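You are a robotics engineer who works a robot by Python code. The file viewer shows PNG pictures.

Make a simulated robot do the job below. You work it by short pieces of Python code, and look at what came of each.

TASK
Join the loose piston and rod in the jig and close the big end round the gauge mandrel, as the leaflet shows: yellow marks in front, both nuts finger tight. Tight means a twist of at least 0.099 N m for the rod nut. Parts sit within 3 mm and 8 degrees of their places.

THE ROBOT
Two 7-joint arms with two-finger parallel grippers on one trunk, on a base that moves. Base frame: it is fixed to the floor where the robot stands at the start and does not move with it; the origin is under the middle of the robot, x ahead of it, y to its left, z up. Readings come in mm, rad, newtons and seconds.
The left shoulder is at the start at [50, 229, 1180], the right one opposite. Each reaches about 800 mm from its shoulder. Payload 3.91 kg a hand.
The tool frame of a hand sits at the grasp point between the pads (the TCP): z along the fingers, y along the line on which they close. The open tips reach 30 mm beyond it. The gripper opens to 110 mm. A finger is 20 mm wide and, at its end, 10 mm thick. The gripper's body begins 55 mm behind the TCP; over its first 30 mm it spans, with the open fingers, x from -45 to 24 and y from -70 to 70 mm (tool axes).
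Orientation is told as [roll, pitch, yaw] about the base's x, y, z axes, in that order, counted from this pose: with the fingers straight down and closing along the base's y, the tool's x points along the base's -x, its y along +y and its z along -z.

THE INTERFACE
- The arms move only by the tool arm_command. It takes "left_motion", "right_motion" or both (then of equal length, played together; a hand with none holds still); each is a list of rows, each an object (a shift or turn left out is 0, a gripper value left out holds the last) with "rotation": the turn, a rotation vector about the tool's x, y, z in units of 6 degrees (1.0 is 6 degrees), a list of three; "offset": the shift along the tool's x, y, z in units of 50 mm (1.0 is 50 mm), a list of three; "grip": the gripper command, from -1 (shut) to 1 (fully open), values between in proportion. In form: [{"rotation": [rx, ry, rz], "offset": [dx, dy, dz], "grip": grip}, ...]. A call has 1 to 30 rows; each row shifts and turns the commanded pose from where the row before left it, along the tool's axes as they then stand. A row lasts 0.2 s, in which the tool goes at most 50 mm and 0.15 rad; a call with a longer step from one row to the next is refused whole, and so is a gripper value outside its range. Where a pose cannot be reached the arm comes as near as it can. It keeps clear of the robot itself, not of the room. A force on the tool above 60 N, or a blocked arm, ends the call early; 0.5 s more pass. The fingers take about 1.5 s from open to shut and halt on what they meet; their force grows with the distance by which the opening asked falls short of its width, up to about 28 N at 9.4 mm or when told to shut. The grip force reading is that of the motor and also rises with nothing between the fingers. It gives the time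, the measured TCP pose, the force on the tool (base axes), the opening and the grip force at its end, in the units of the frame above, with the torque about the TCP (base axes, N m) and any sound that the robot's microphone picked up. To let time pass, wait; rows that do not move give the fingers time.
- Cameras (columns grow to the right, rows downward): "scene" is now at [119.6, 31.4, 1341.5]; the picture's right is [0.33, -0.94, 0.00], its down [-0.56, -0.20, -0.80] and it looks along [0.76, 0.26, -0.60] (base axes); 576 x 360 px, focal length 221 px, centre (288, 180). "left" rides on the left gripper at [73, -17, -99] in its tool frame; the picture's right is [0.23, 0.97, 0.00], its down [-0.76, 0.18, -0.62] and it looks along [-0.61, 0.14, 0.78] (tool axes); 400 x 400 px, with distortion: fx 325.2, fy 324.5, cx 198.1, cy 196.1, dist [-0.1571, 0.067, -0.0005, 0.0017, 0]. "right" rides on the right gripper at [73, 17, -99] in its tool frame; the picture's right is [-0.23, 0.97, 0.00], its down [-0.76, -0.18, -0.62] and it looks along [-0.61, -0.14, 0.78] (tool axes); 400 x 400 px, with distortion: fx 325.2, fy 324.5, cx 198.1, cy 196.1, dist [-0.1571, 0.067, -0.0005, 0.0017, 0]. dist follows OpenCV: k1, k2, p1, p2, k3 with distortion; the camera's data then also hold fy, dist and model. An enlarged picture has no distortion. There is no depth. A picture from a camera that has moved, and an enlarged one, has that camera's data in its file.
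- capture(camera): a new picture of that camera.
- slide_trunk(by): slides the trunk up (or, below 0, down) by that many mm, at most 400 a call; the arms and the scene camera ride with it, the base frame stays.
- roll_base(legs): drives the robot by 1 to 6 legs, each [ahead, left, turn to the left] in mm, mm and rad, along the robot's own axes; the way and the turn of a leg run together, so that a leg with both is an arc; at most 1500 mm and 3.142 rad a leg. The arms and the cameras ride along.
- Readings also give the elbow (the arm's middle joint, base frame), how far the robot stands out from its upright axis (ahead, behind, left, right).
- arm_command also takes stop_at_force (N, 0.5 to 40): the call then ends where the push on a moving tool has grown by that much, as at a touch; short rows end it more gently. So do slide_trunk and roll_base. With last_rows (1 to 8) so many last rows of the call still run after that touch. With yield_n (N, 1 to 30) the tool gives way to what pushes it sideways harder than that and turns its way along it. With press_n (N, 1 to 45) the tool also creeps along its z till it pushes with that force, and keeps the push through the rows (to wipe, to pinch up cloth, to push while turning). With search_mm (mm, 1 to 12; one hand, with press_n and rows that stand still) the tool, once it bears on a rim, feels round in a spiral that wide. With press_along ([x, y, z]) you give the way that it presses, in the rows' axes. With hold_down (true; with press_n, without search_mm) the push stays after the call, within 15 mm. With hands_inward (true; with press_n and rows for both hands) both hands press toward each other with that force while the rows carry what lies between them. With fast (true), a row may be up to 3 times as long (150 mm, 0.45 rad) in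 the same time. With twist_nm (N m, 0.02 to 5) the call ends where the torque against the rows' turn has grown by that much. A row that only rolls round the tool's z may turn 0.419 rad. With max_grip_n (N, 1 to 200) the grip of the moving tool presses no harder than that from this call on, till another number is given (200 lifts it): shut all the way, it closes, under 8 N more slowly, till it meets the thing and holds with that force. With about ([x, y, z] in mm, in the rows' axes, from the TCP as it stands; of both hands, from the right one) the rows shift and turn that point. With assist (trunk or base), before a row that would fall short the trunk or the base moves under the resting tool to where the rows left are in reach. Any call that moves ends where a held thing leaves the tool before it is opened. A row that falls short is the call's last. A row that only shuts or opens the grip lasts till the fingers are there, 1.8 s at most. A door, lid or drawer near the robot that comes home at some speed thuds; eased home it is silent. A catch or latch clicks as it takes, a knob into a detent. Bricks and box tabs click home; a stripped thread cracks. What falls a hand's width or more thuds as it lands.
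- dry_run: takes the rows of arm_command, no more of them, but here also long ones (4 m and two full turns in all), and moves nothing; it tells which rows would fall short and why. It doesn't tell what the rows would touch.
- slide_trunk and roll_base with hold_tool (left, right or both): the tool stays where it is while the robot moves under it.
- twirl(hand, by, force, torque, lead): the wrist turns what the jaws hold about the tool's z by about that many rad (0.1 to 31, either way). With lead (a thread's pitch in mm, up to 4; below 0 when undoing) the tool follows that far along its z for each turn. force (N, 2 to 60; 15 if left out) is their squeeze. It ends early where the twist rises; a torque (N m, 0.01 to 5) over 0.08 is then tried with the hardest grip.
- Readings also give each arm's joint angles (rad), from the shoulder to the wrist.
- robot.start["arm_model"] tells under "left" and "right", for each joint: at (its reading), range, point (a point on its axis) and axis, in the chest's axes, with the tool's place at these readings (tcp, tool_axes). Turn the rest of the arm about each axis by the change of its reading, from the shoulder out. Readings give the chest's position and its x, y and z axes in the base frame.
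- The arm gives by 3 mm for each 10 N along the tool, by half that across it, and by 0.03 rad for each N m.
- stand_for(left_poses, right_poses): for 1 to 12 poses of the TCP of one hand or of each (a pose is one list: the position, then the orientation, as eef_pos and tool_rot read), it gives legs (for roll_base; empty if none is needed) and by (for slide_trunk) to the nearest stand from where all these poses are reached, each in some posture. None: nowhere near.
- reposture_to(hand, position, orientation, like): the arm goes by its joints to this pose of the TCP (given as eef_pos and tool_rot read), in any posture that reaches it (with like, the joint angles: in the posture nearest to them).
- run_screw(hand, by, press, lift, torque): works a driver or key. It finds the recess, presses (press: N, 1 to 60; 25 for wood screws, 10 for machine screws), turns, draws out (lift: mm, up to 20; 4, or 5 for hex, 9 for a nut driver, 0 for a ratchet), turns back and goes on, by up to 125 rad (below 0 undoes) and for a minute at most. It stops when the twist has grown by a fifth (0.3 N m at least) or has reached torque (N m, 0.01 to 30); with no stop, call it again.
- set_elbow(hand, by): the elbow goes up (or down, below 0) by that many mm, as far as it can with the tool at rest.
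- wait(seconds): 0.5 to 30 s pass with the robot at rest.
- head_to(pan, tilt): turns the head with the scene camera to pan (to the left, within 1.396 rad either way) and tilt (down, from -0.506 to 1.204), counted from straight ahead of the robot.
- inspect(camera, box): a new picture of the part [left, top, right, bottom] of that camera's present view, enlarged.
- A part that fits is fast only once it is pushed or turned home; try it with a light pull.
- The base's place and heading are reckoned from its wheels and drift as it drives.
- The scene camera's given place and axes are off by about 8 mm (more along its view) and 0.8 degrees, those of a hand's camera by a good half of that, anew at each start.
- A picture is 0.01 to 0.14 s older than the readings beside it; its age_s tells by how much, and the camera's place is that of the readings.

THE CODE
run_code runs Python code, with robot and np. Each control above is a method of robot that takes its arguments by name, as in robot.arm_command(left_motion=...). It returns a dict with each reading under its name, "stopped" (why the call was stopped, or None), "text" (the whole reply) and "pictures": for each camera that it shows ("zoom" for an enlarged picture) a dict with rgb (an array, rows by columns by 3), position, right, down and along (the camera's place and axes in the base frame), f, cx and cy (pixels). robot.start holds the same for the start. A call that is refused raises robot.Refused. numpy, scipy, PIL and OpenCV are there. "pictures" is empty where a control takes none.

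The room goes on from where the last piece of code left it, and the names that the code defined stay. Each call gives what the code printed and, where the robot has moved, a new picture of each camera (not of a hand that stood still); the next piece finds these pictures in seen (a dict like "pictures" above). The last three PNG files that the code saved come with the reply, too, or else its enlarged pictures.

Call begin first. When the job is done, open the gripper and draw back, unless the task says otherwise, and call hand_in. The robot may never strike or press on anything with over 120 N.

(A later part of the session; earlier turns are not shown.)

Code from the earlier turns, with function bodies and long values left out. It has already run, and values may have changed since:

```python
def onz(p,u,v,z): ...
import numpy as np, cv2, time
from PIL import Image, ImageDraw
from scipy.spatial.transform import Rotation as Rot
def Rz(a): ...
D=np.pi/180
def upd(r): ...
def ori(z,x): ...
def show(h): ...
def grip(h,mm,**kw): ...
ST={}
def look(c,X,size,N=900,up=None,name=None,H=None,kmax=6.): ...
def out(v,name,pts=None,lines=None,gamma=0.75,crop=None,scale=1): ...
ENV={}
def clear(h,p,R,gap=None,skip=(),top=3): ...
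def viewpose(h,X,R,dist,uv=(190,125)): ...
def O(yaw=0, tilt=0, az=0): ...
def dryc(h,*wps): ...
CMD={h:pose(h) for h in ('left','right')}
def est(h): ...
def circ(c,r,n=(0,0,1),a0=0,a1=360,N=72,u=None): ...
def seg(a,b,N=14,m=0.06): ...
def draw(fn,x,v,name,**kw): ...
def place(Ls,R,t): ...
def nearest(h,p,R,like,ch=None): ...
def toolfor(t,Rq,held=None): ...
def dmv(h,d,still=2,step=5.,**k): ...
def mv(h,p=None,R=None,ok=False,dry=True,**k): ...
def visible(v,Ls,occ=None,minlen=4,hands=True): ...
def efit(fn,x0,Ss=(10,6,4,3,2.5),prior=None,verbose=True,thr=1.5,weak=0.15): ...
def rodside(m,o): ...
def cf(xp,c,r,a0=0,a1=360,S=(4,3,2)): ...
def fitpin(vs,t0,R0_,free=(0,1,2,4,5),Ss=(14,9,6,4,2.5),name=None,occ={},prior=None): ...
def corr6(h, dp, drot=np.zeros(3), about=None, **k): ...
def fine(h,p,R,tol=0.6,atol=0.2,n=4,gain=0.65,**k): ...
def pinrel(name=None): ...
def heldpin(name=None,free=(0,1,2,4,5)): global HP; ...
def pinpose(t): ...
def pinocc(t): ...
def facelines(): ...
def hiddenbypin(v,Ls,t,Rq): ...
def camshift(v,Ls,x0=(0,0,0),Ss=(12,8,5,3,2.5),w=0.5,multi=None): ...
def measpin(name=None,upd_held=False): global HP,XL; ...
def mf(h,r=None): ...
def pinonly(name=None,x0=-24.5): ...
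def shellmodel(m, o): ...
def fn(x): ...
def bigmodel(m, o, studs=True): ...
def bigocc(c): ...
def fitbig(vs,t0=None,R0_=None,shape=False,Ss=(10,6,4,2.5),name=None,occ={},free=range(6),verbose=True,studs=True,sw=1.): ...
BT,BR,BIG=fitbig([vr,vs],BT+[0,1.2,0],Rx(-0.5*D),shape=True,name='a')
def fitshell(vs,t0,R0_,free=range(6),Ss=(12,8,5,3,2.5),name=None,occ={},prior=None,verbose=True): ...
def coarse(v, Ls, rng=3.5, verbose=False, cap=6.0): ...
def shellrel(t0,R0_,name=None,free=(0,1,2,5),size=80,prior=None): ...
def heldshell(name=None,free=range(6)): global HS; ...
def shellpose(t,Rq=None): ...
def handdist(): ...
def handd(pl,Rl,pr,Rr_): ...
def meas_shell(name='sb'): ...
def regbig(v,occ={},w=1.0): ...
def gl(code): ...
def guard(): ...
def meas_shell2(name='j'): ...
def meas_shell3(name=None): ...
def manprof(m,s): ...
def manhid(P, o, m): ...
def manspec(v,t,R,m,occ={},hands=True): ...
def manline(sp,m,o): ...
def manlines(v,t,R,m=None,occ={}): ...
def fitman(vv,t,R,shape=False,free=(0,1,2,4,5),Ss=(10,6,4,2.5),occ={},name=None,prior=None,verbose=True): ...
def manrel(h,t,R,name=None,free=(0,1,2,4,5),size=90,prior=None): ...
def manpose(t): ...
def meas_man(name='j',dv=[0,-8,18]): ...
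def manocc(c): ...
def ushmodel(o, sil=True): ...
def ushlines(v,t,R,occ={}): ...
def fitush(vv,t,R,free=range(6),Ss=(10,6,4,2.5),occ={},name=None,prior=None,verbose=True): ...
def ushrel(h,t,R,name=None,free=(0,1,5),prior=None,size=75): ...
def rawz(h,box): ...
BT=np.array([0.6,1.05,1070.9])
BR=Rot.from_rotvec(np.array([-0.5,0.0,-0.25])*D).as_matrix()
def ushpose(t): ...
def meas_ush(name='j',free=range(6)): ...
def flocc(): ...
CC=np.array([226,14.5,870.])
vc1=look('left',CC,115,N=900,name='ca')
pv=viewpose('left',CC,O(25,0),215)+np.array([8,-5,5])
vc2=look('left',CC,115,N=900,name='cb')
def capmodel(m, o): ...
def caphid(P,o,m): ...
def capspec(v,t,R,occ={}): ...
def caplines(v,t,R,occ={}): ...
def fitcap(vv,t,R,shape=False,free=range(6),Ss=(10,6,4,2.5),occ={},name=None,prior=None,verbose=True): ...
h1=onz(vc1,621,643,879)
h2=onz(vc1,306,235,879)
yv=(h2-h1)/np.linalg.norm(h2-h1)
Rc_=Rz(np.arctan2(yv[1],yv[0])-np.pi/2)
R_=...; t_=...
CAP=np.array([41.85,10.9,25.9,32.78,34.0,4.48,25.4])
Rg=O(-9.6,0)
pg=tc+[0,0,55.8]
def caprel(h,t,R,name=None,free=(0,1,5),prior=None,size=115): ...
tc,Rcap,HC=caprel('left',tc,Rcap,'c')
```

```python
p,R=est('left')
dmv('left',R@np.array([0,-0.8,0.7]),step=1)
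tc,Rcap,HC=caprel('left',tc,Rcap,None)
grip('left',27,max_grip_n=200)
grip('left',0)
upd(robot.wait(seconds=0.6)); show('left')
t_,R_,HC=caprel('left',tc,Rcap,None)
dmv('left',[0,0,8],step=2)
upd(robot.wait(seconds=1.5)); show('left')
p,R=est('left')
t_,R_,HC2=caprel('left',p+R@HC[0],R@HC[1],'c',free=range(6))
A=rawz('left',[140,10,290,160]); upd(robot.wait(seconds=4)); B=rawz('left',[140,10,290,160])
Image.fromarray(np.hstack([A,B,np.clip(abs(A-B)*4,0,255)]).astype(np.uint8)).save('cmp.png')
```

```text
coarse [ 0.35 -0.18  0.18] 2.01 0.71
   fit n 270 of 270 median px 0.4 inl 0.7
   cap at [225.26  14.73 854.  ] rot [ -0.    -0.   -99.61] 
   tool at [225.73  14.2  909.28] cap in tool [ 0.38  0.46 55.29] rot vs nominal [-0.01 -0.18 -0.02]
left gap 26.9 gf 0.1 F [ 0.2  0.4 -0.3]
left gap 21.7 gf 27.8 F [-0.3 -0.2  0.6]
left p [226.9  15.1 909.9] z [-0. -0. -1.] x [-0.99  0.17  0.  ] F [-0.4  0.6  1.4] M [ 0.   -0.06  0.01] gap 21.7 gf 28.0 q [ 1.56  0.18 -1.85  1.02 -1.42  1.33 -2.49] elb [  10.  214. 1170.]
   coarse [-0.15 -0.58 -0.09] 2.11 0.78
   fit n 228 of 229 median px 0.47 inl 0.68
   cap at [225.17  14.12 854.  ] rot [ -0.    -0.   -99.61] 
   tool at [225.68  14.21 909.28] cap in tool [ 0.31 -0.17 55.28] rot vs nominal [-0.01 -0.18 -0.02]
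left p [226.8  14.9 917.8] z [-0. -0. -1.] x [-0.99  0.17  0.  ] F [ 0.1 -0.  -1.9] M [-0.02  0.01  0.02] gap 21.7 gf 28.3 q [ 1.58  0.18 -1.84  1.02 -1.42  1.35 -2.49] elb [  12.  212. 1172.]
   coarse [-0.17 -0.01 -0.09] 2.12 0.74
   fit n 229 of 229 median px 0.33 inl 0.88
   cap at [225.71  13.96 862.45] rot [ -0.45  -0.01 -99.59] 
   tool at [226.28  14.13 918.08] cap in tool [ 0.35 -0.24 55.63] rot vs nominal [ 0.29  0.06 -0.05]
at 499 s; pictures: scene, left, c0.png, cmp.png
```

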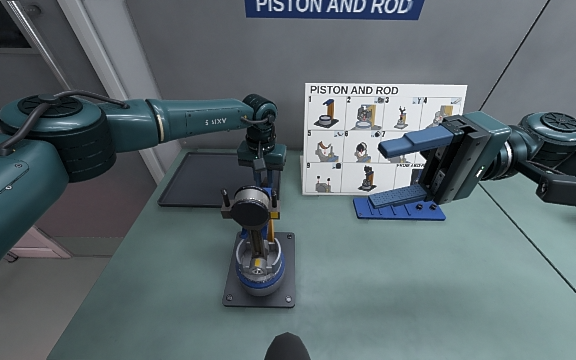

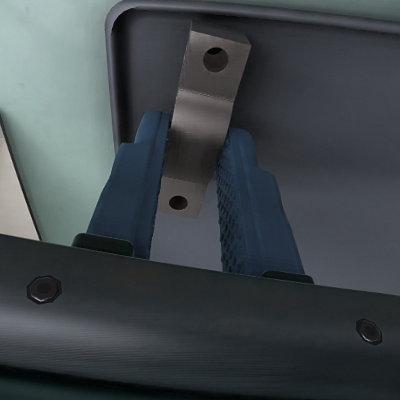

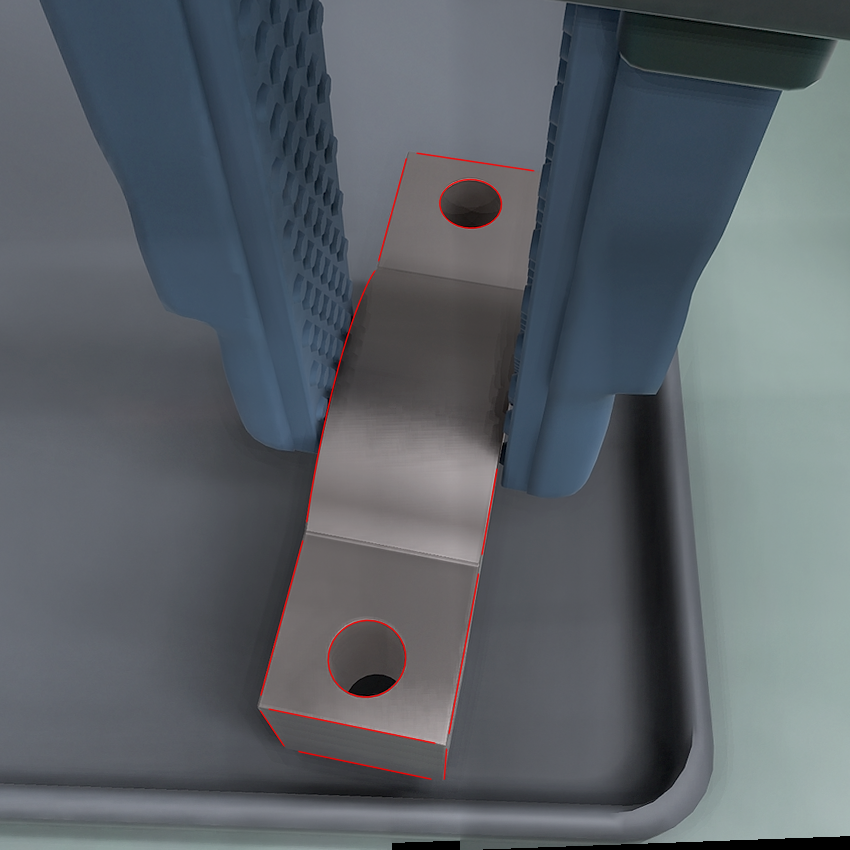

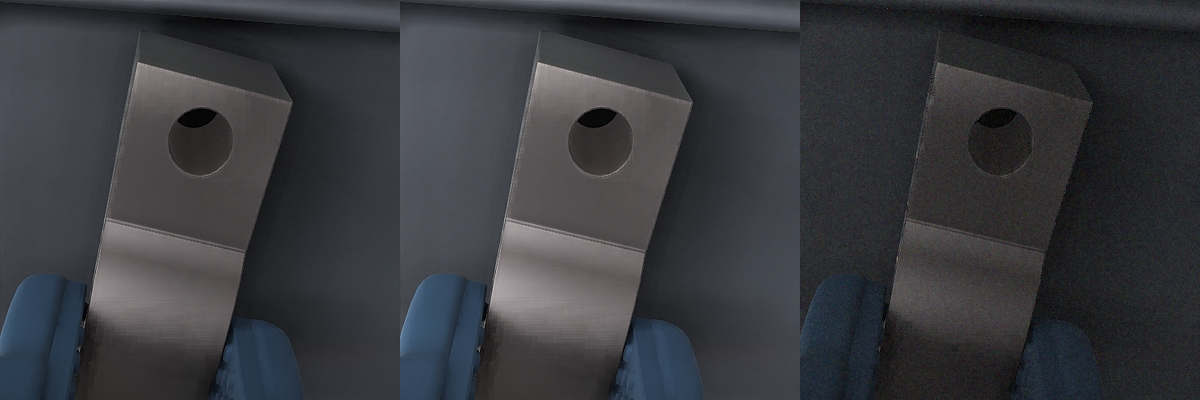

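```python
ENV.pop('cap',None)
HC=(np.array([0.33,-0.2,55.5]),O(90,0).T@np.eye(3))
def cappose(t): return toolfor(t,BR,HC)
mv('left',[230,50,955],O(-9.6,0),step=15,check=12)
mv('left',[205,140,990],O(35,0),step=20,astep=0.09,check=15)
mv('left',[130,150,1170],O(90,0),step=22,astep=0.09,check=20)
p,R=cappose(BT+[0,0,60]); print(p)
mv('left',p+[30,45,0],R,step=20,check=20)
mv('left',p,R,step=15,check=20)
fine('left',p,R)
mv('left',CMD['left'][0]+[0,0,-16],None,step=5,stop_at_force=3)
def capocc(t): return {'cap1':(t+[-10.5,-41.5,0.4],t+[10.5,-25.5,25.5]),'cap2':(t+[-10.5,25.5,0.4],t+[10.5,41.5,25.5]),'cap3':(t+[-10.5,-26,20],t+[10.5,26,25.5]),'cap4':(t+[-10.5,-12,24],t+[10.5,12,30])}
def meas_cap(name='j',free=range(6),dz=25):
    p,R=est('left'); ta=p+R@HC[0]; Ra=R@HC[1]
    vv=[look('left',BT+[0,-10,dz+5],130,N=850),look('right',BT+[0,0,dz],120,N=850),look('scene',BT+[0,0,dz],140,N=800)]
    for v_ in vv: regbig(v_,dict(manocc(BT),**capocc(ta)))
    tb,Rb,_=fitcap(vv,ta,Ra,free=free,Ss=(10,6,4,2.5),occ=dict(flocc(),**manocc(BT)))
    if name:
        for i,v_ in enumerate(vv): out(v_,name+str(i),lines=caplines(v_,tb,Rb,dict(flocc(),**manocc(BT)))+visible(v_,place(bigmodel(BIG,BR.T@(v_['position']-BT)),BR,BT),dict(bigocc(BT),**manocc(BT),**capocc(tb))))
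    e=[BR.T@(tb+Rb@np.array([0,s*34,0])-BT)-[0,s*34,0] for s in(-1,1)]
    print('   pred',ta-BT,'cap rel',BR.T@(tb-BT), Rot.from_matrix(BR.T@Rb).as_rotvec()/D,'holes',e); return tb,Rb,vv
tb,Rb,vv=meas_cap()
```

```text
left p [232.6  49.8 957.5] err [ 2.6 -0.2  2.5] rerr [ 0.06 -0.36  0.02] F [-0.2  0.5 -2.2] M [ 0.01 -0.    0.  ] gap 21.7 q [ 1.65  0.28 -1.82  1.09 -1.4   1.4  -2.53] elb [   5.  245. 1196.]
left p [206.6 139.1 992.4] err [ 1.6 -0.9  2.4] rerr [ 0.12 -0.27  0.11] F [ 0.1 -0.1 -1.9] M [-0.02 -0.03 -0.01] gap 21.7 q [ 1.76  0.56 -1.86  1.34 -1.37  1.43 -1.79] elb [ -31.  325. 1221.]
left p [ 131.8  148.6 1173.2] err [ 1.8 -1.4  3.2] rerr [ 0.11 -0.23 -0.05] F [-0.4 -0.  -1.2] M [ 0.03  0.01 -0.02] gap 21.7 q [ 2.16  0.67 -1.82  1.54 -1.13  1.71 -0.74] elb [ -83.  353. 1314.]
[   0.4     1.87 1186.4 ]
left p [  31.1   46.4 1187.1] err [ 0.7 -0.5  0.7] rerr [ 0.1  -0.34  0.08] F [-0.4 -0.2 -2. ] M [ 0.   -0.02  0.03] gap 21.7 q [ 2.26  0.56 -1.73  1.83 -0.96  1.62 -0.34] elb [ -85.  324. 1345.]
left p [  -1.4    1.6 1187.3] err [-1.8 -0.3  0.9] rerr [ 0.1  -0.29  0.2 ] F [ 0.1 -0.3 -1.4] M [-0.01  0.    0.01] gap 21.7 q [ 2.27  0.45 -1.68  1.86 -0.92  1.58 -0.2 ] elb [ -76.  292. 1360.]
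left fine 4 at [   0.48    1.61 1186.08] err [ 0.08 -0.26 -0.32] rerr [ 0.22 -0.34  0.2 ] F [ 0.2  0.6 -1.1] q [ 2.27  0.45 -1.68  1.86 -0.92  1.58 -0.2 ]
left p [   1.2    2.  1169.5] err [ 0.7  0.4 -0.6] rerr [-0.01 -0.06 -0.18] F [-0.   0.3 -2.3] M [0.02 0.01 0.  ] gap 21.7 q [ 2.26  0.45 -1.71  1.89 -0.94  1.54 -0.2 ] elb [ -73.  295. 1353.]
   reg left [ 0.21  0.32 -0.73]
   reg right [ 0.2   0.11 -0.68]
   reg scene [ 0.17 -0.05  0.35]
   fit n 716 of 745 median px 0.39 inl 0.79
   cap at [   1.55    1.01 1113.68] rot [-0.05 -0.52 -0.16] 
   pred [ 0.69 -0.44 43.51] cap rel [ 0.95 -0.41 42.78] [ 0.45 -0.52  0.08] holes [array([ 1.  , -0.41, 42.51]), array([ 0.9 , -0.41, 43.04])]
at 513 s; pictures: scene, left, j0.png, j1.png, j2.png
```

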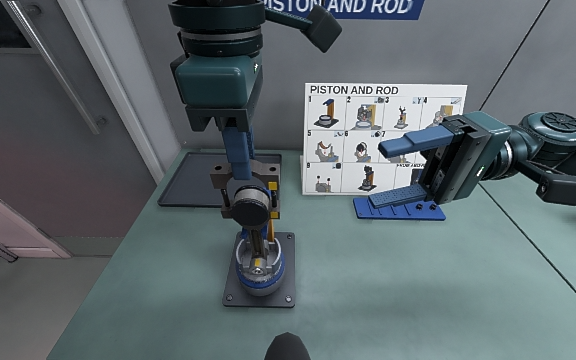

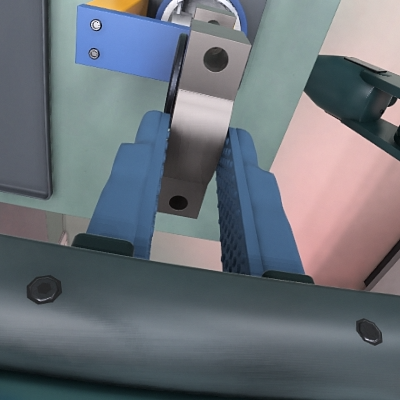

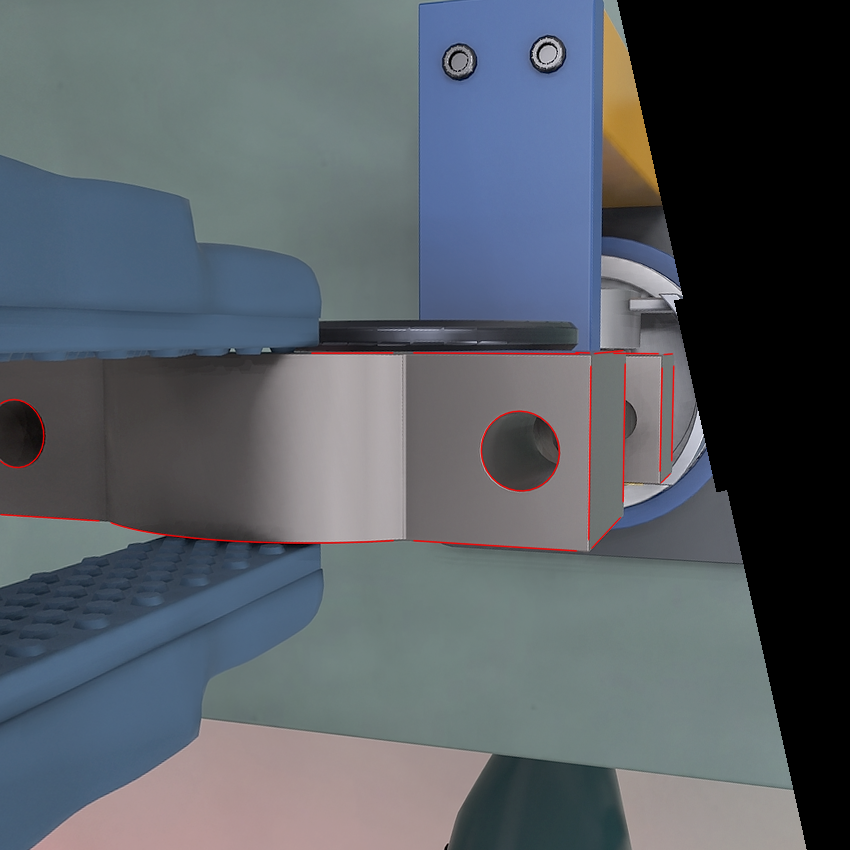

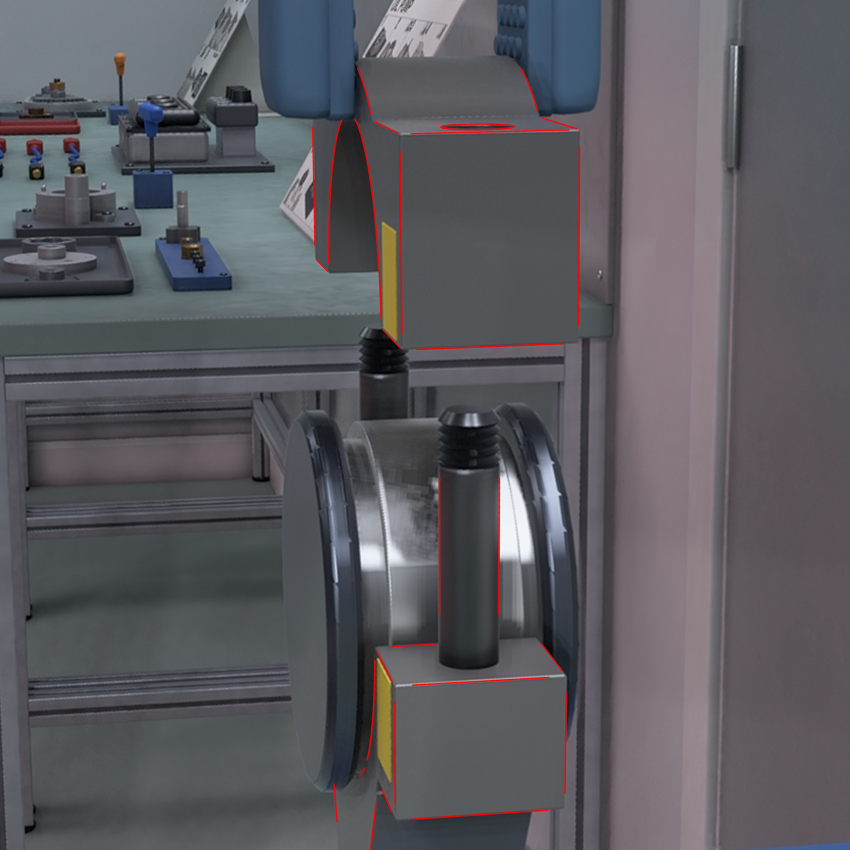

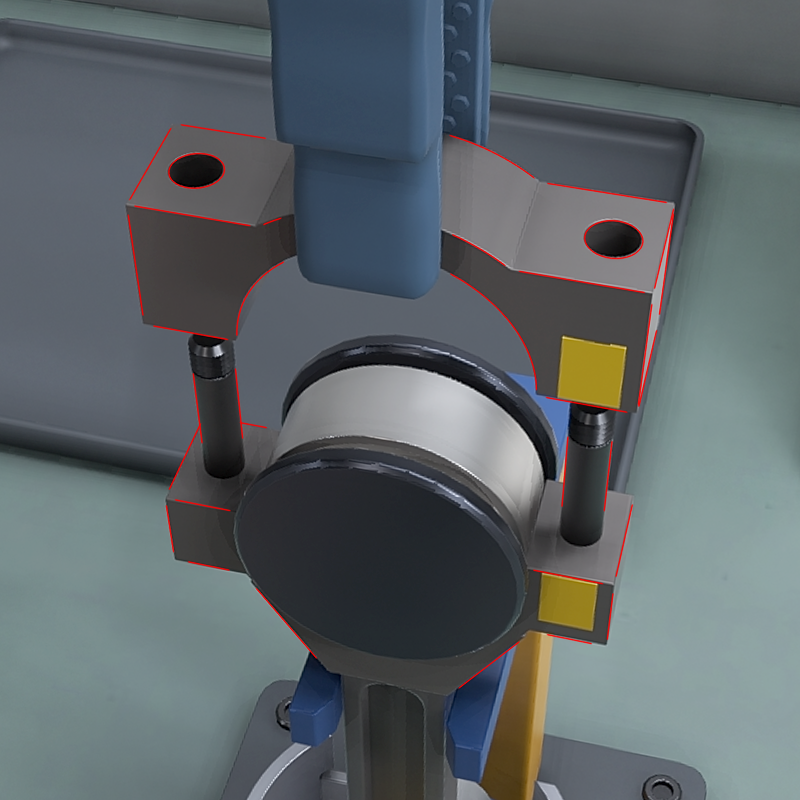

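```python
p,R=est('left'); HC=(R.T@(tb-p),R.T@Rb); print(HC[0])
def adj(h,dp,drot,about,**k):
    pc,Rc=CMD[h]; dR=Rot.from_rotvec(np.array(drot,float)*D).as_matrix()
    return mv(h,about+dR@(pc-about)+np.array(dp,float),dR@Rc,quiet=True,**k)
adj('left',[-0.6,0.25,-6.3],[-0.35,0.4,0],tb,step=2,stop_at_force=3)
tb,Rb,vv=meas_cap(name=None)
for k in range(3):
    e=BR.T@(tb-BT)
    if abs(e[1])<0.6 and abs(e[0])<0.6: break
    dmv('left',[-0.35*e[0],-0.35*e[1],0],step=1,stop_at_force=2.5)
    tb,Rb,vv=meas_cap(name=None)
out(vv[1],'oR',crop=(250,100,650,700),scale=1.2)
```

```text
[-0.07 -0.45 56.23]
   reg left [-0.77 -0.99  0.57]
   reg right [ 0.19  0.06 -0.73]
   reg scene [ 0.12 -0.04  0.41]
   fit n 741 of 759 median px 0.47 inl 0.82
   cap at [   0.5     1.69 1106.41] rot [-0.42  0.06 -0.08] 
   pred [ 1.16  1.59 35.51] cap rel [-0.11  0.33 35.52] [0.08 0.06 0.17] holes [array([-0.01,  0.33, 35.47]), array([-0.2 ,  0.33, 35.56])]
at 514 s; pictures: scene, left, oR.png
```

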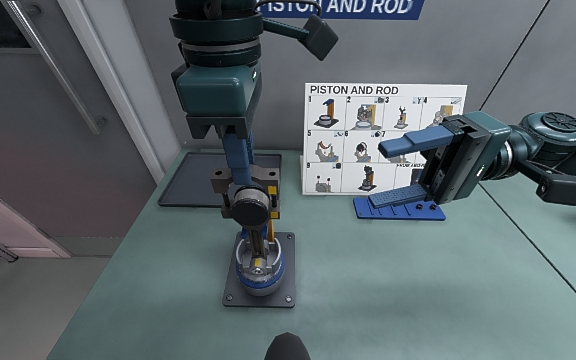

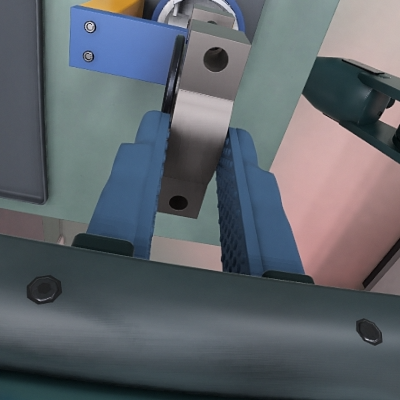

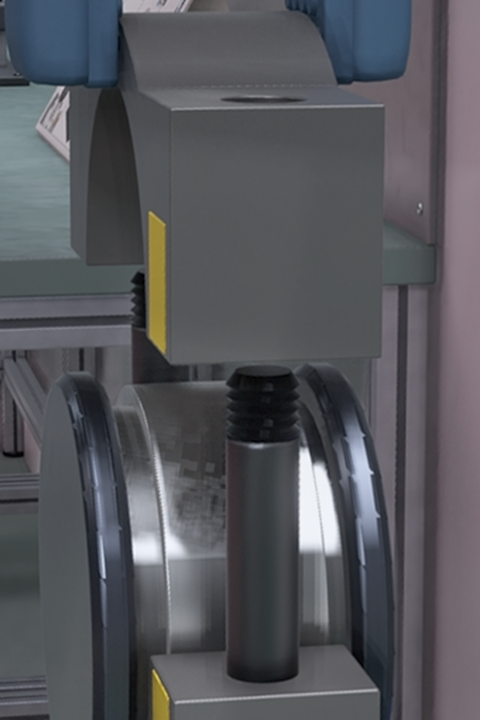

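```python
r=dmv('left',[0,-0.1,-10],step=1.0,stop_at_force=3,ok=True)
upd(robot.wait(seconds=0.5)); show('left')
tb,Rb,vv=meas_cap(name=None,dz=20)
out(vv[1],'oR',crop=(250,100,650,750),scale=1.2); out(vv[2],'oS')
```

```text
left p [   0.1    3.2 1154.5] z [-0.   -0.01 -1.  ] x [-0.   -1.    0.01] F [-0.1  0.4 -1.2] M [ 0.    0.   -0.02] gap 21.7 gf 27.6 q [ 2.23  0.46 -1.73  1.92 -0.96  1.51 -0.18] elb [ -67.  295. 1348.]
   reg left [ 0.59 -0.34  0.39]
   reg right [ 0.17 -0.   -0.69]
   reg scene [ 0.09 -0.05  0.47]
   fit n 749 of 756 median px 0.47 inl 0.76
   cap at [   0.17    0.67 1097.44] rot [-0.46  0.2  -0.09] 
   pred [-0.46 -0.05 26.63] cap rel [-0.43 -0.62 26.53] [0.04 0.2  0.16] holes [array([-0.33, -0.62, 26.51]), array([-0.52, -0.62, 26.56])]
at 518 s; pictures: scene, left, oR.png, oS.png
```

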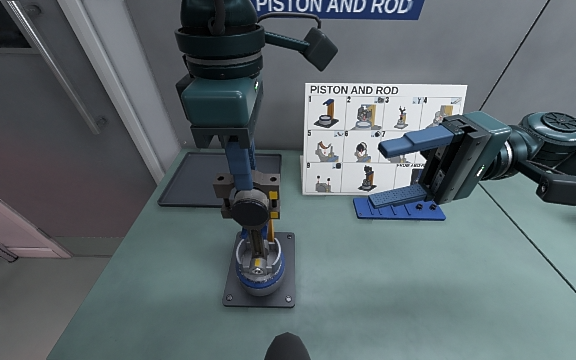

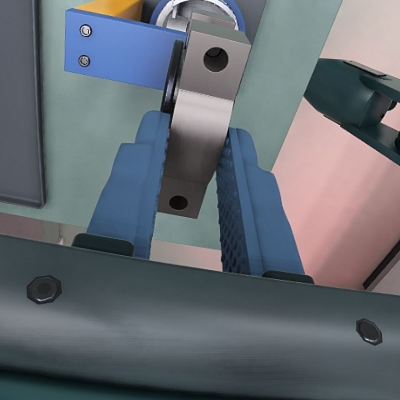

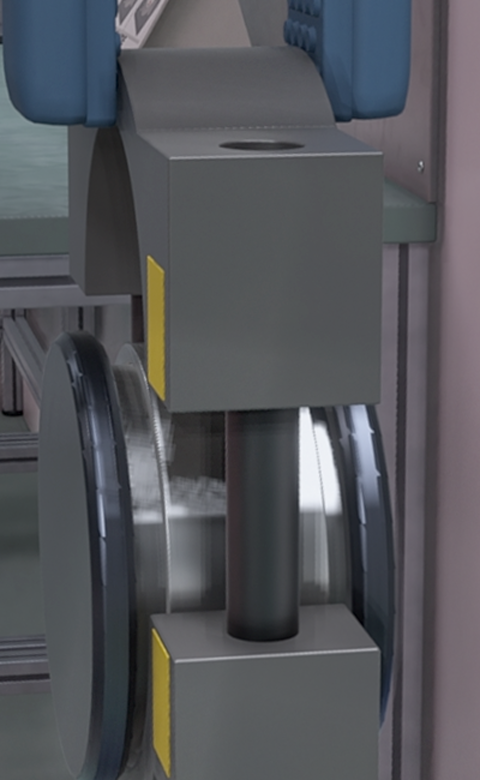

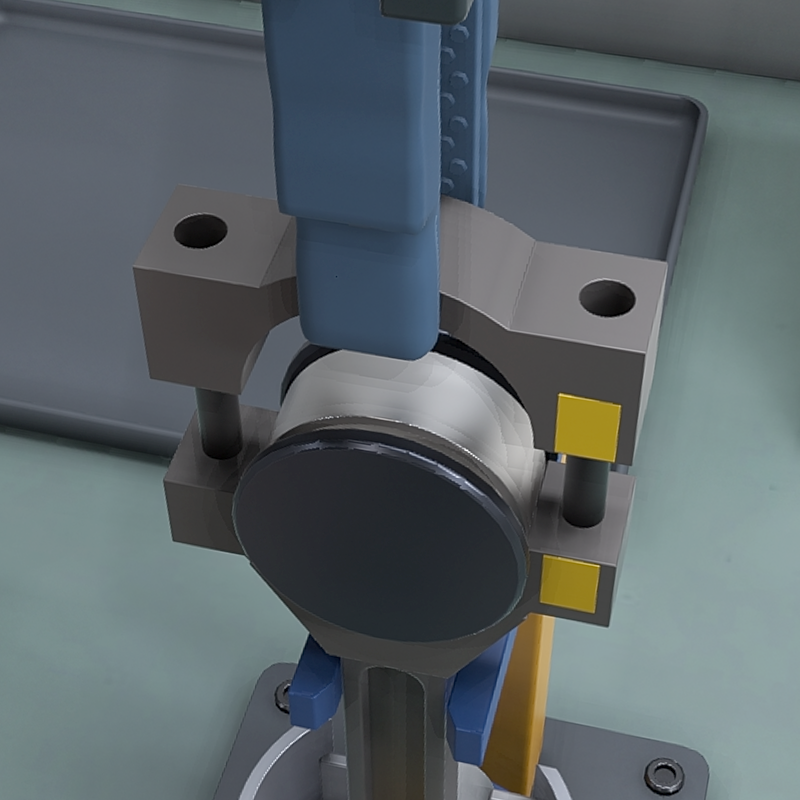

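```python
r=dmv('left',[0.2,0.25,-16],step=1.5,stop_at_force=3,ok=True)
upd(robot.wait(seconds=0.5)); show('left')
tb,Rb,vv=meas_cap(name=None,dz=15)
out(vv[1],'oR',crop=(250,150,650,750),scale=1.2); out(vv[0],'oL')
```

```text
left p [   1.4    3.2 1138.1] z [-0.   -0.01 -1.  ] x [-0.   -1.    0.01] F [-0.1 -0.2 -1.4] M [ 0.   -0.03  0.01] gap 21.7 gf 27.9 q [ 2.2   0.47 -1.74  1.95 -1.    1.48 -0.17] elb [ -63.  296. 1342.]
   reg left [-0.45 -0.36 -0.97]
   reg right [ 0.36  0.09 -0.73]
   reg scene [ 0.21 -0.04  0.31]
   fit n 716 of 717 median px 0.36 inl 0.88
   cap at [   0.55    0.72 1081.38] rot [-0.61 -0.15 -0.1 ] 
   pred [ 0.61  0.28 11.14] cap rel [-0.05 -0.42 10.48] [-0.11 -0.15  0.15] holes [array([ 0.03, -0.42, 10.54]), array([-0.14, -0.42, 10.41])]
at 521 s; pictures: scene, left, oR.png, oL.png
```

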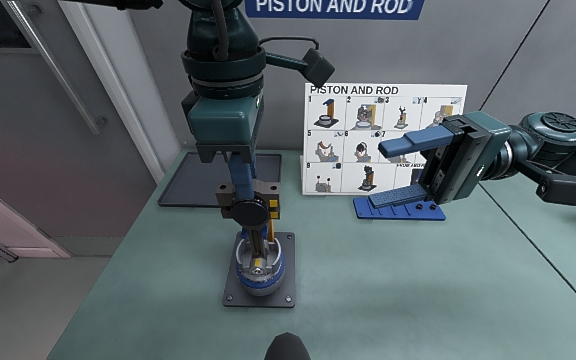

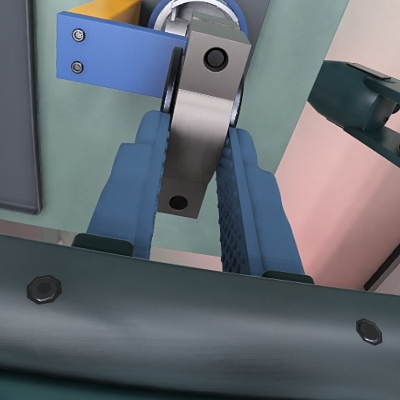

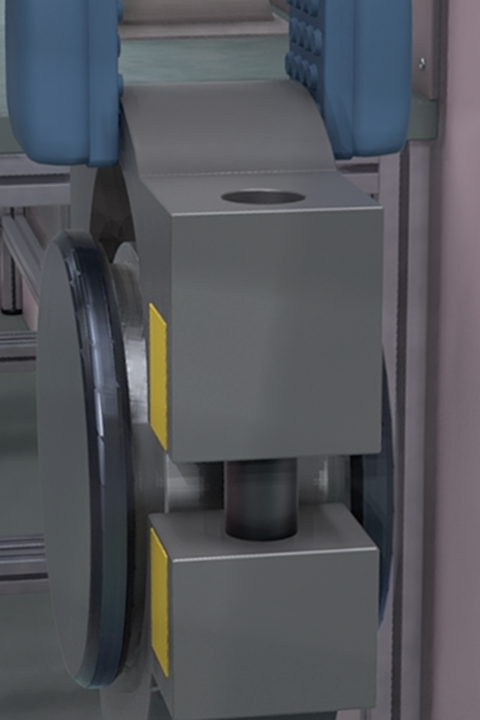

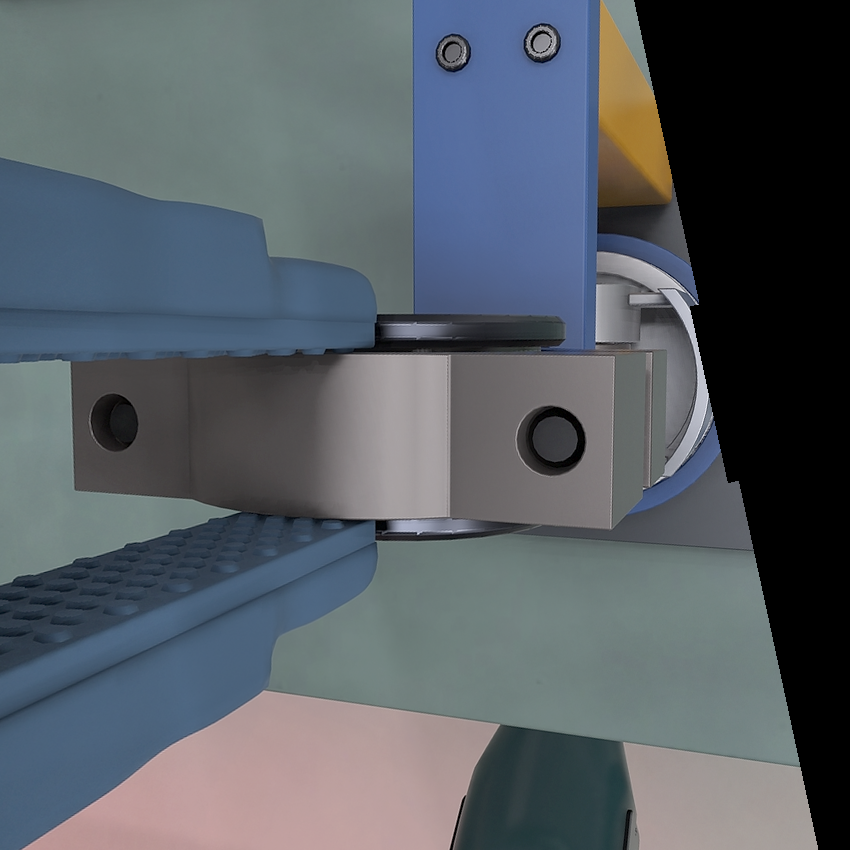

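```python
r=dmv('left',[0,0.1,-12],step=1.0,stop_at_force=3.5,ok=True)
upd(robot.wait(seconds=0.5)); show('left')
tb,Rb,vv=meas_cap(name=None,dz=10)
out(vv[1],'oR',crop=(250,150,650,750),scale=1.2); out(vv[2],'oS')
```

```text
> stopped in row 13 (left hand): the force on the tool changed by as much as was asked; the commanded pose now lies on the row's line, as far along as the tool got
STOPPED stopped in row 13 (left hand): the force on the tool changed by as much as was asked; the commanded pose now lies on the row's line, as far along as the tool got
   CMD reset to reading
left p [  -0.2    4.1 1129. ] z [-0.   -0.01 -1.  ] x [-0.   -1.    0.01] F [-0.2  0.8 -1.6] M [-0.01 -0.02  0.  ] gap 21.7 gf 27.9 q [ 2.19  0.47 -1.75  1.97 -1.01  1.46 -0.16] elb [ -67.  300. 1340.]
   reg left [ 0.52 -1.06 -0.33]
   reg right [ 0.31 -0.43 -0.6 ]
   reg scene [ 0.19 -0.07  0.34]
   fit n 636 of 656 median px 0.5 inl 0.68
   cap at [   0.18    1.01 1072.32] rot [-0.81  0.06 -0.23] 
   pred [-0.55  1.3   1.33] cap rel [-0.42 -0.06  1.42] [-0.31  0.06  0.02] holes [array([-0.41, -0.06,  1.6 ]), array([-0.43, -0.06,  1.24])]
at 525 s; pictures: scene, left, oR.png, oS.png
```

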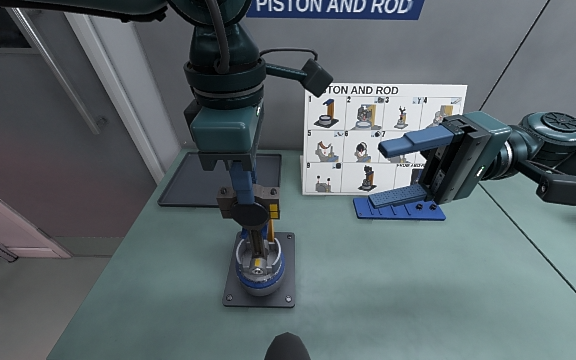

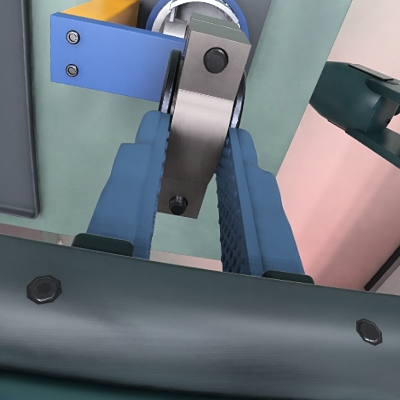

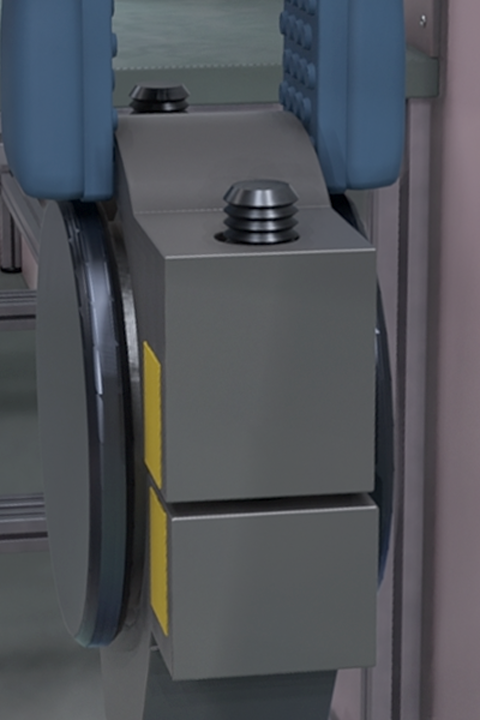

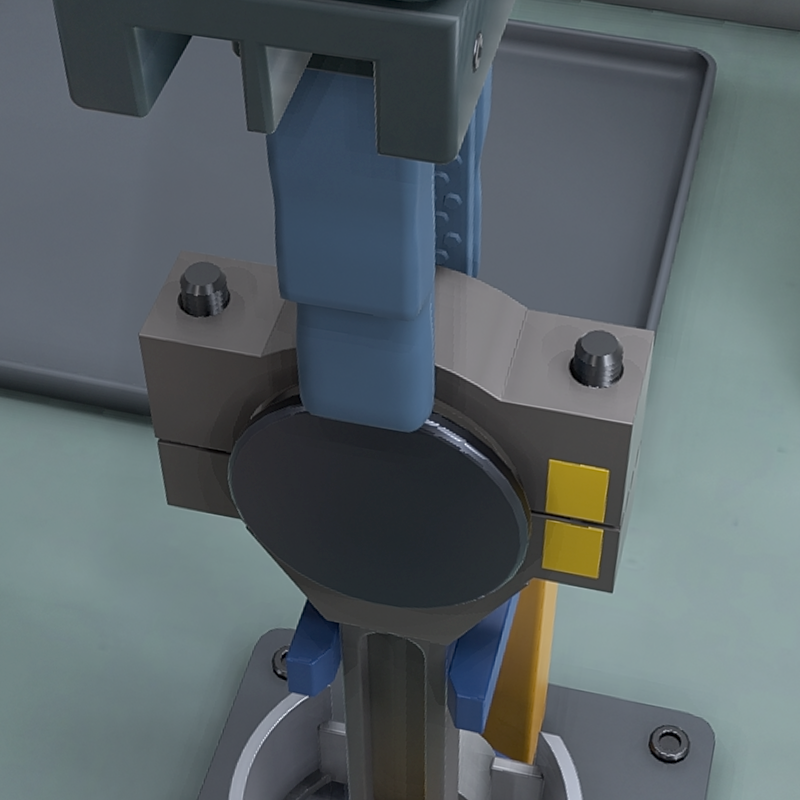

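```python
grip('left',30)
dmv('left',[0,0,22],step=8)
grip('left',60)
vv=[look('left',BT+[0,-8,20],110,N=800),look('right',BT+[0,0,10],90,N=800),look('scene',BT+[0,0,8],110,N=800)]
for v_ in vv: regbig(v_,dict(manocc(BT),**capocc(BT)))
tb,Rb,_=fitcap(vv,BT,BR,Ss=(8,5,3,2.5),occ=dict(flocc(),**manocc(BT))); print(BR.T@(tb-BT))
for i,v_ in enumerate(vv): out(v_,'j%d'%i)
```

```text
left gap 29.9 gf 0.1 F [-0.6  0.3 -0.7]
left gap 59.8 gf 0.0 F [-0.9  0.2  0.4]
   reg left [-0.08  0.79  1.14]
   reg right [ 0.21 -0.53 -0.56]
   reg scene [ 0.07 -0.12  0.42]
   fit n 623 of 740 median px 0.57 inl 0.69
   cap at [   0.2     1.17 1071.16] rot [-0.39 -0.39  0.02] 
[-0.4   0.12  0.27]
at 527 s; pictures: scene, left, j0.png, j1.png, j2.png
```

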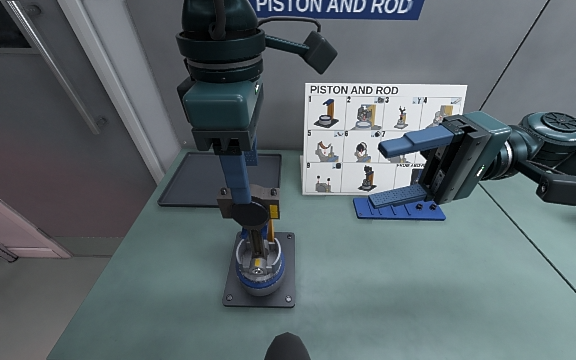

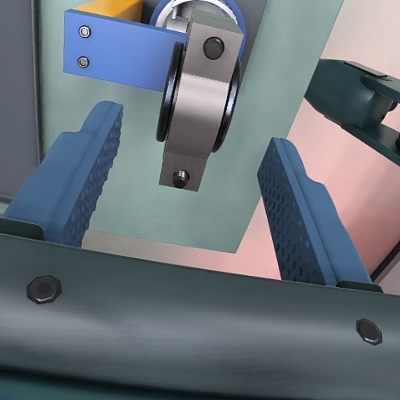

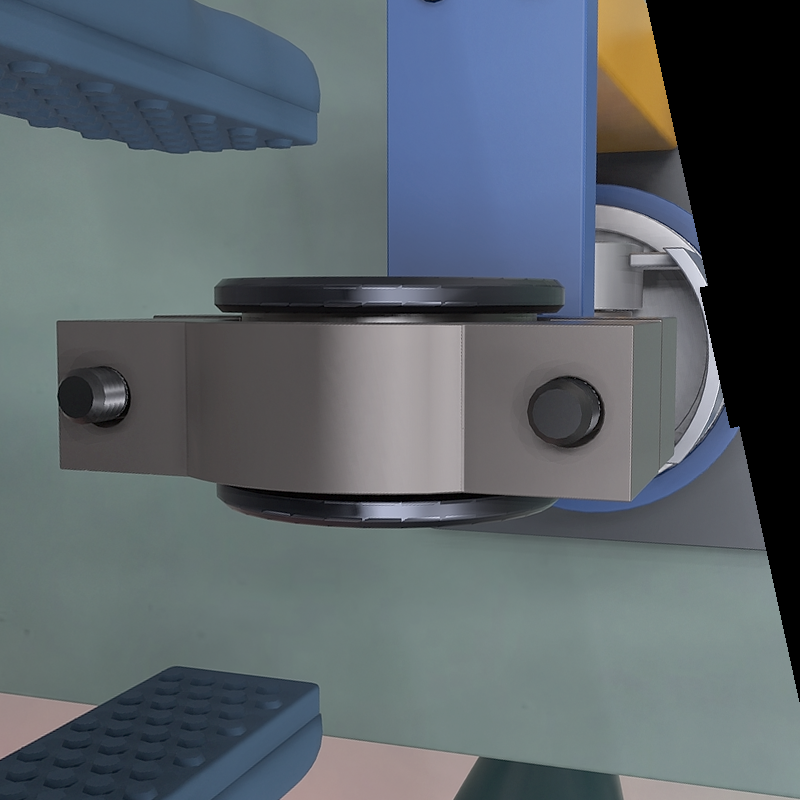

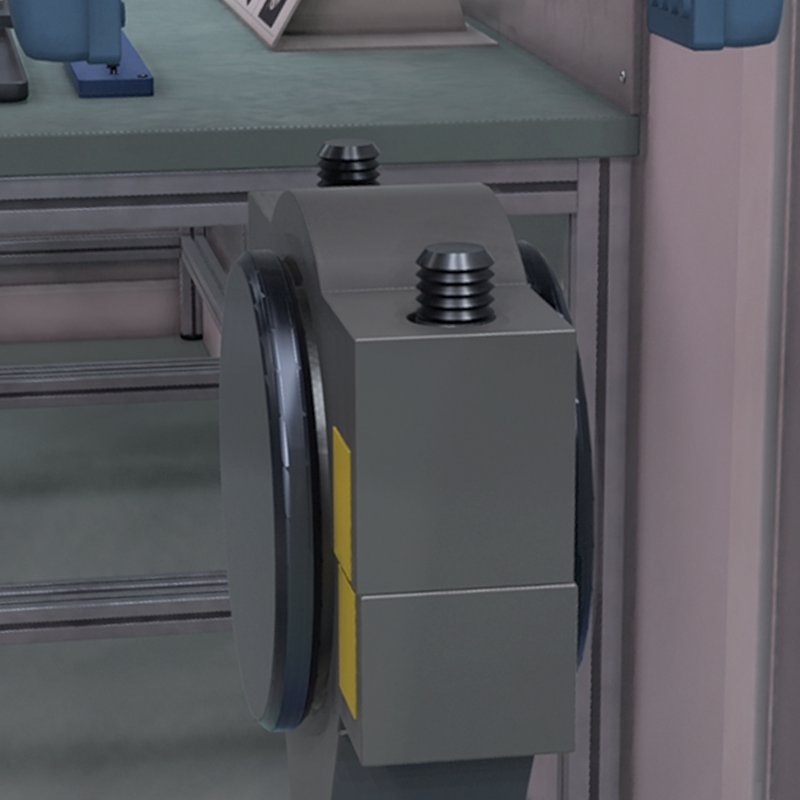

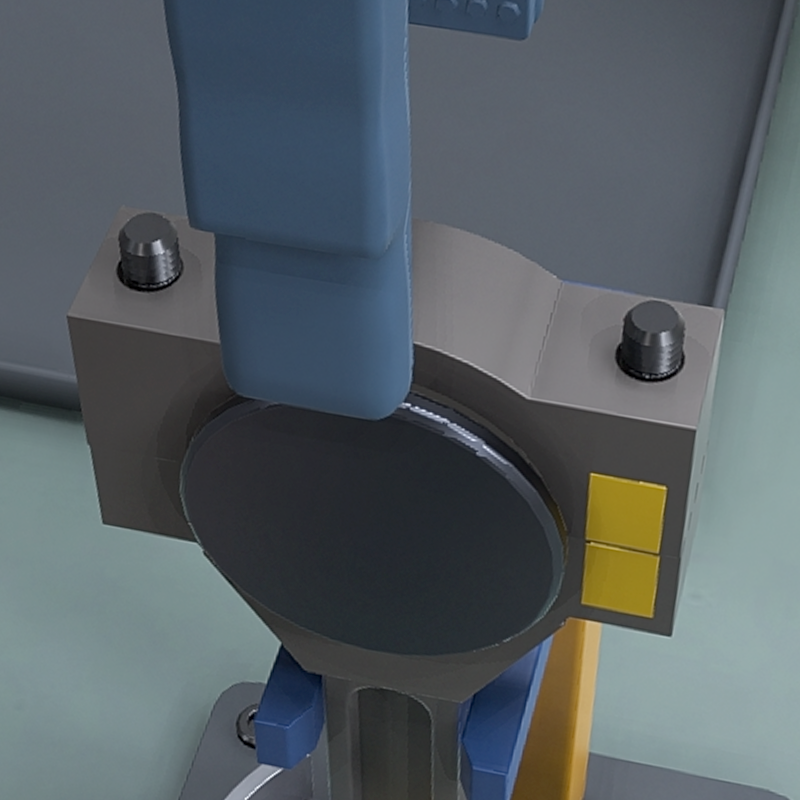

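```python
ENV['big']=([-18,-43,1028],[18,44,1106])
dmv('left',[0,0,25],step=15)
LOB=ori([-0.2,-1,-0.15],[-1,0.2,0]); plo=np.array([5,225,1140.])
mid=ori([-0.1,-0.7,-0.7],[-1,0,0])
dryc('left',([10,150,1185],O(50,0)),([10,230,1170],O(0,0)),([5,235,1155],mid),(plo,LOB))
q=ST['left_joint angles']
for P_,R_ in (([10,230,1170],O(0,0)),([5,235,1155],mid),(plo,LOB)):
    q,e=nearest('left',P_,R_,q); print(q,e)
```

```text
every row is in reach
[ 2.05  1.12 -1.49  2.   -1.15  1.93 -2.18] 3.5619428715483233e-16
[ 1.81  1.43 -1.46  1.88 -0.69  1.57 -2.59] 5.393932562283757e-16
[ 1.1   1.46 -1.09  1.79 -0.19  1.46 -3.  ] 0.09782196689423098
at 528 s; pictures: scene, left
```

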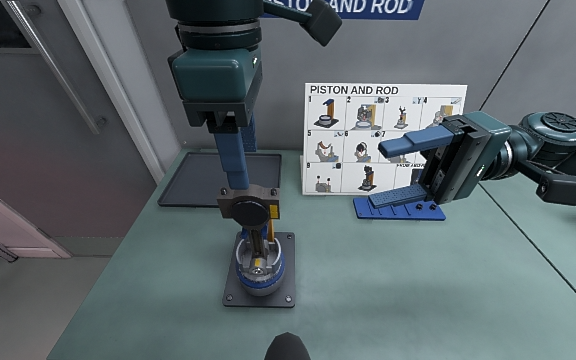

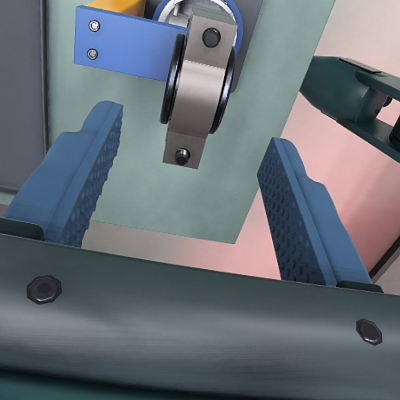

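```python
LOB=ori([0.1,-1,0.08],[0,0,1]); plo=np.array([-25,200,1092.])
mid=ori([0.05,-0.7,-0.7],[0,-0.7,0.7])
W=[([0,170,1185],O(90,0)),([-20,220,1140],mid),(plo,LOB)]
dryc('left',*W)
q=ST['left_joint angles']
for P_,R_ in W:
    q,e=nearest('left',P_,R_,q); print(q,e, clear('left',np.array(P_,float),R_)[:1])
for P_,R_ in W: mv('left',P_,R_,check=15)
grip('left',90)
vL=look('left',BT+[0,0,30],90,N=800,name='oL')
```

```text
every row is in reach
[ 2.29  0.96 -1.72  2.02 -1.01  1.78 -0.49] 2.8327160017874856e-16 [(126.5, 'f+', 'big')]
[ 2.08  1.58 -1.72  2.11 -0.76  1.39 -0.96] 5.220189903610339e-16 [(150.3, 'f-', 'big')]
[ 1.93  1.7  -2.24  2.07  0.03  1.11 -1.9 ] 3.0110109446109406e-16 [(127.0, 'f+', 'big')]
left p [   1.1  170.6 1186.3] err [1.1 0.6 1.3] rerr [-0.17  0.17  0.  ] F [ 0.1  0.8 -0.1] M [ 0.03 -0.02  0.01] gap 59.8 q [ 2.29  0.96 -1.72  2.02 -1.    1.78 -0.5 ] elb [-154.  418. 1300.]
left p [ -17.8  219.9 1139.3] err [ 2.2 -0.1 -0.7] rerr [-0.21  0.14  0.09] F [-0.   0.  -0.2] M [ 0.    0.   -0.03] gap 59.8 q [ 2.04  1.58 -1.69  2.1  -0.76  1.39 -0.97] elb [-281.  485. 1181.]
left p [ -25.2  199.6 1090.6] err [-0.2 -0.4 -1.4] rerr [-0.26  0.1  -0.03] F [-0.2 -0.2 -0.3] M [0.01 0.04 0.02] gap 59.8 q [ 1.8   1.69 -2.12  2.08  0.05  1.11 -1.91] elb [-316.  484. 1158.]
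left gap 89.8 gf 0.0 F [ 0.4  0.2 -0.1]
at 534 s; pictures: scene, left, oL.png
```

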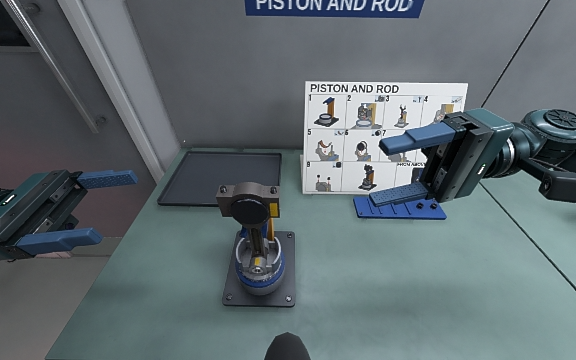

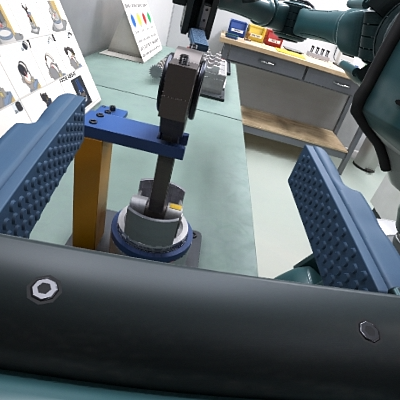

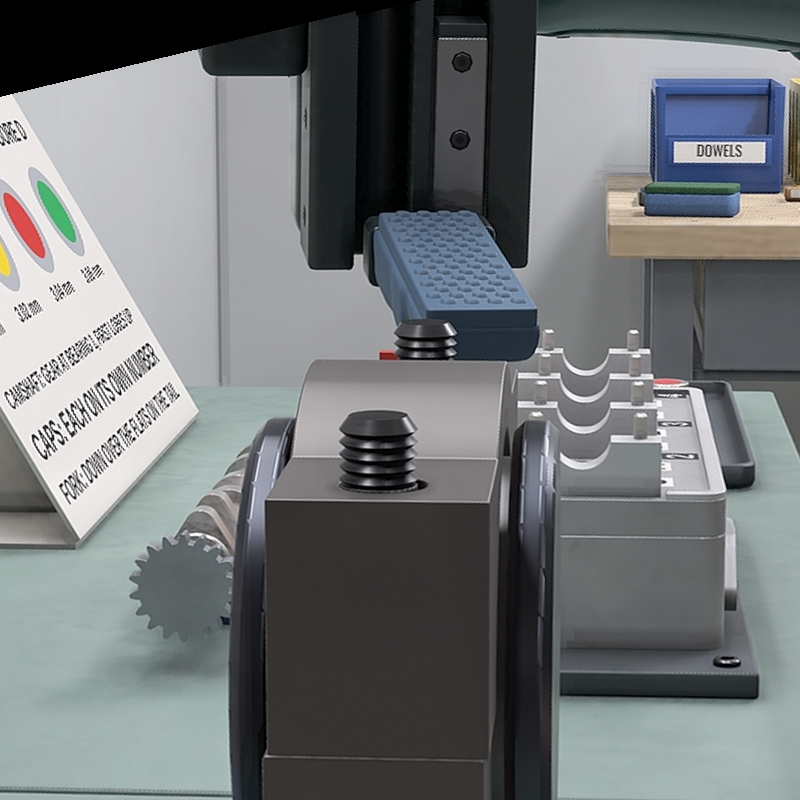

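```python
CT=BT+BR@np.array([-0.4,0.1,0.1]); CR=BR.copy()
def asmlines(v,extra={}):
    occ=dict(flocc(),**manocc(BT)); occ.update(extra)
    L1=caplines(v,CT,CR,occ)
    L2=visible(v,place(bigmodel(BIG,BR.T@(v['position']-BT),False),BR,BT),dict(occ,**capocc(BT)))
    return L1+L2
def regasm(v,extra={},w=1.0):
    x=camshift(v,asmlines(v,extra),w=w,Ss=(10,6,4,2.5)); print('   reg',v['cam'],x); return x
vv=[look('left',BT+[0,0,20],90,N=900),look('right',BT+[0,0,20],90,N=900),look('scene',BT+[0,0,20],110,N=900)]
for v_ in vv: regasm(v_)
def studtop(s,ls=33.4): return BT+BR@np.array([0,s*34.0,ls])
def studlines(v,s,ls=33.4):
    c=studtop(s,ls); return [circ(c,2.7,N=24),circ(c-[0,0,1.5],3.95,N=30)]
for i,v_ in enumerate(vv): out(v_,'j%d'%i,lines=asmlines(v_)+studlines(v_,1)+studlines(v_,-1),crop=(150,150,750,650) if i<2 else (50,150,850,550),scale=1.6)
```

```text
reg left [ 0.73 -1.03 -1.3 ]
   reg right [ 0.52  0.79 -0.94]
   reg scene [ 0.75 -0.02 -0.16]
at 534 s; pictures: j0.png, j1.png, j2.png
```

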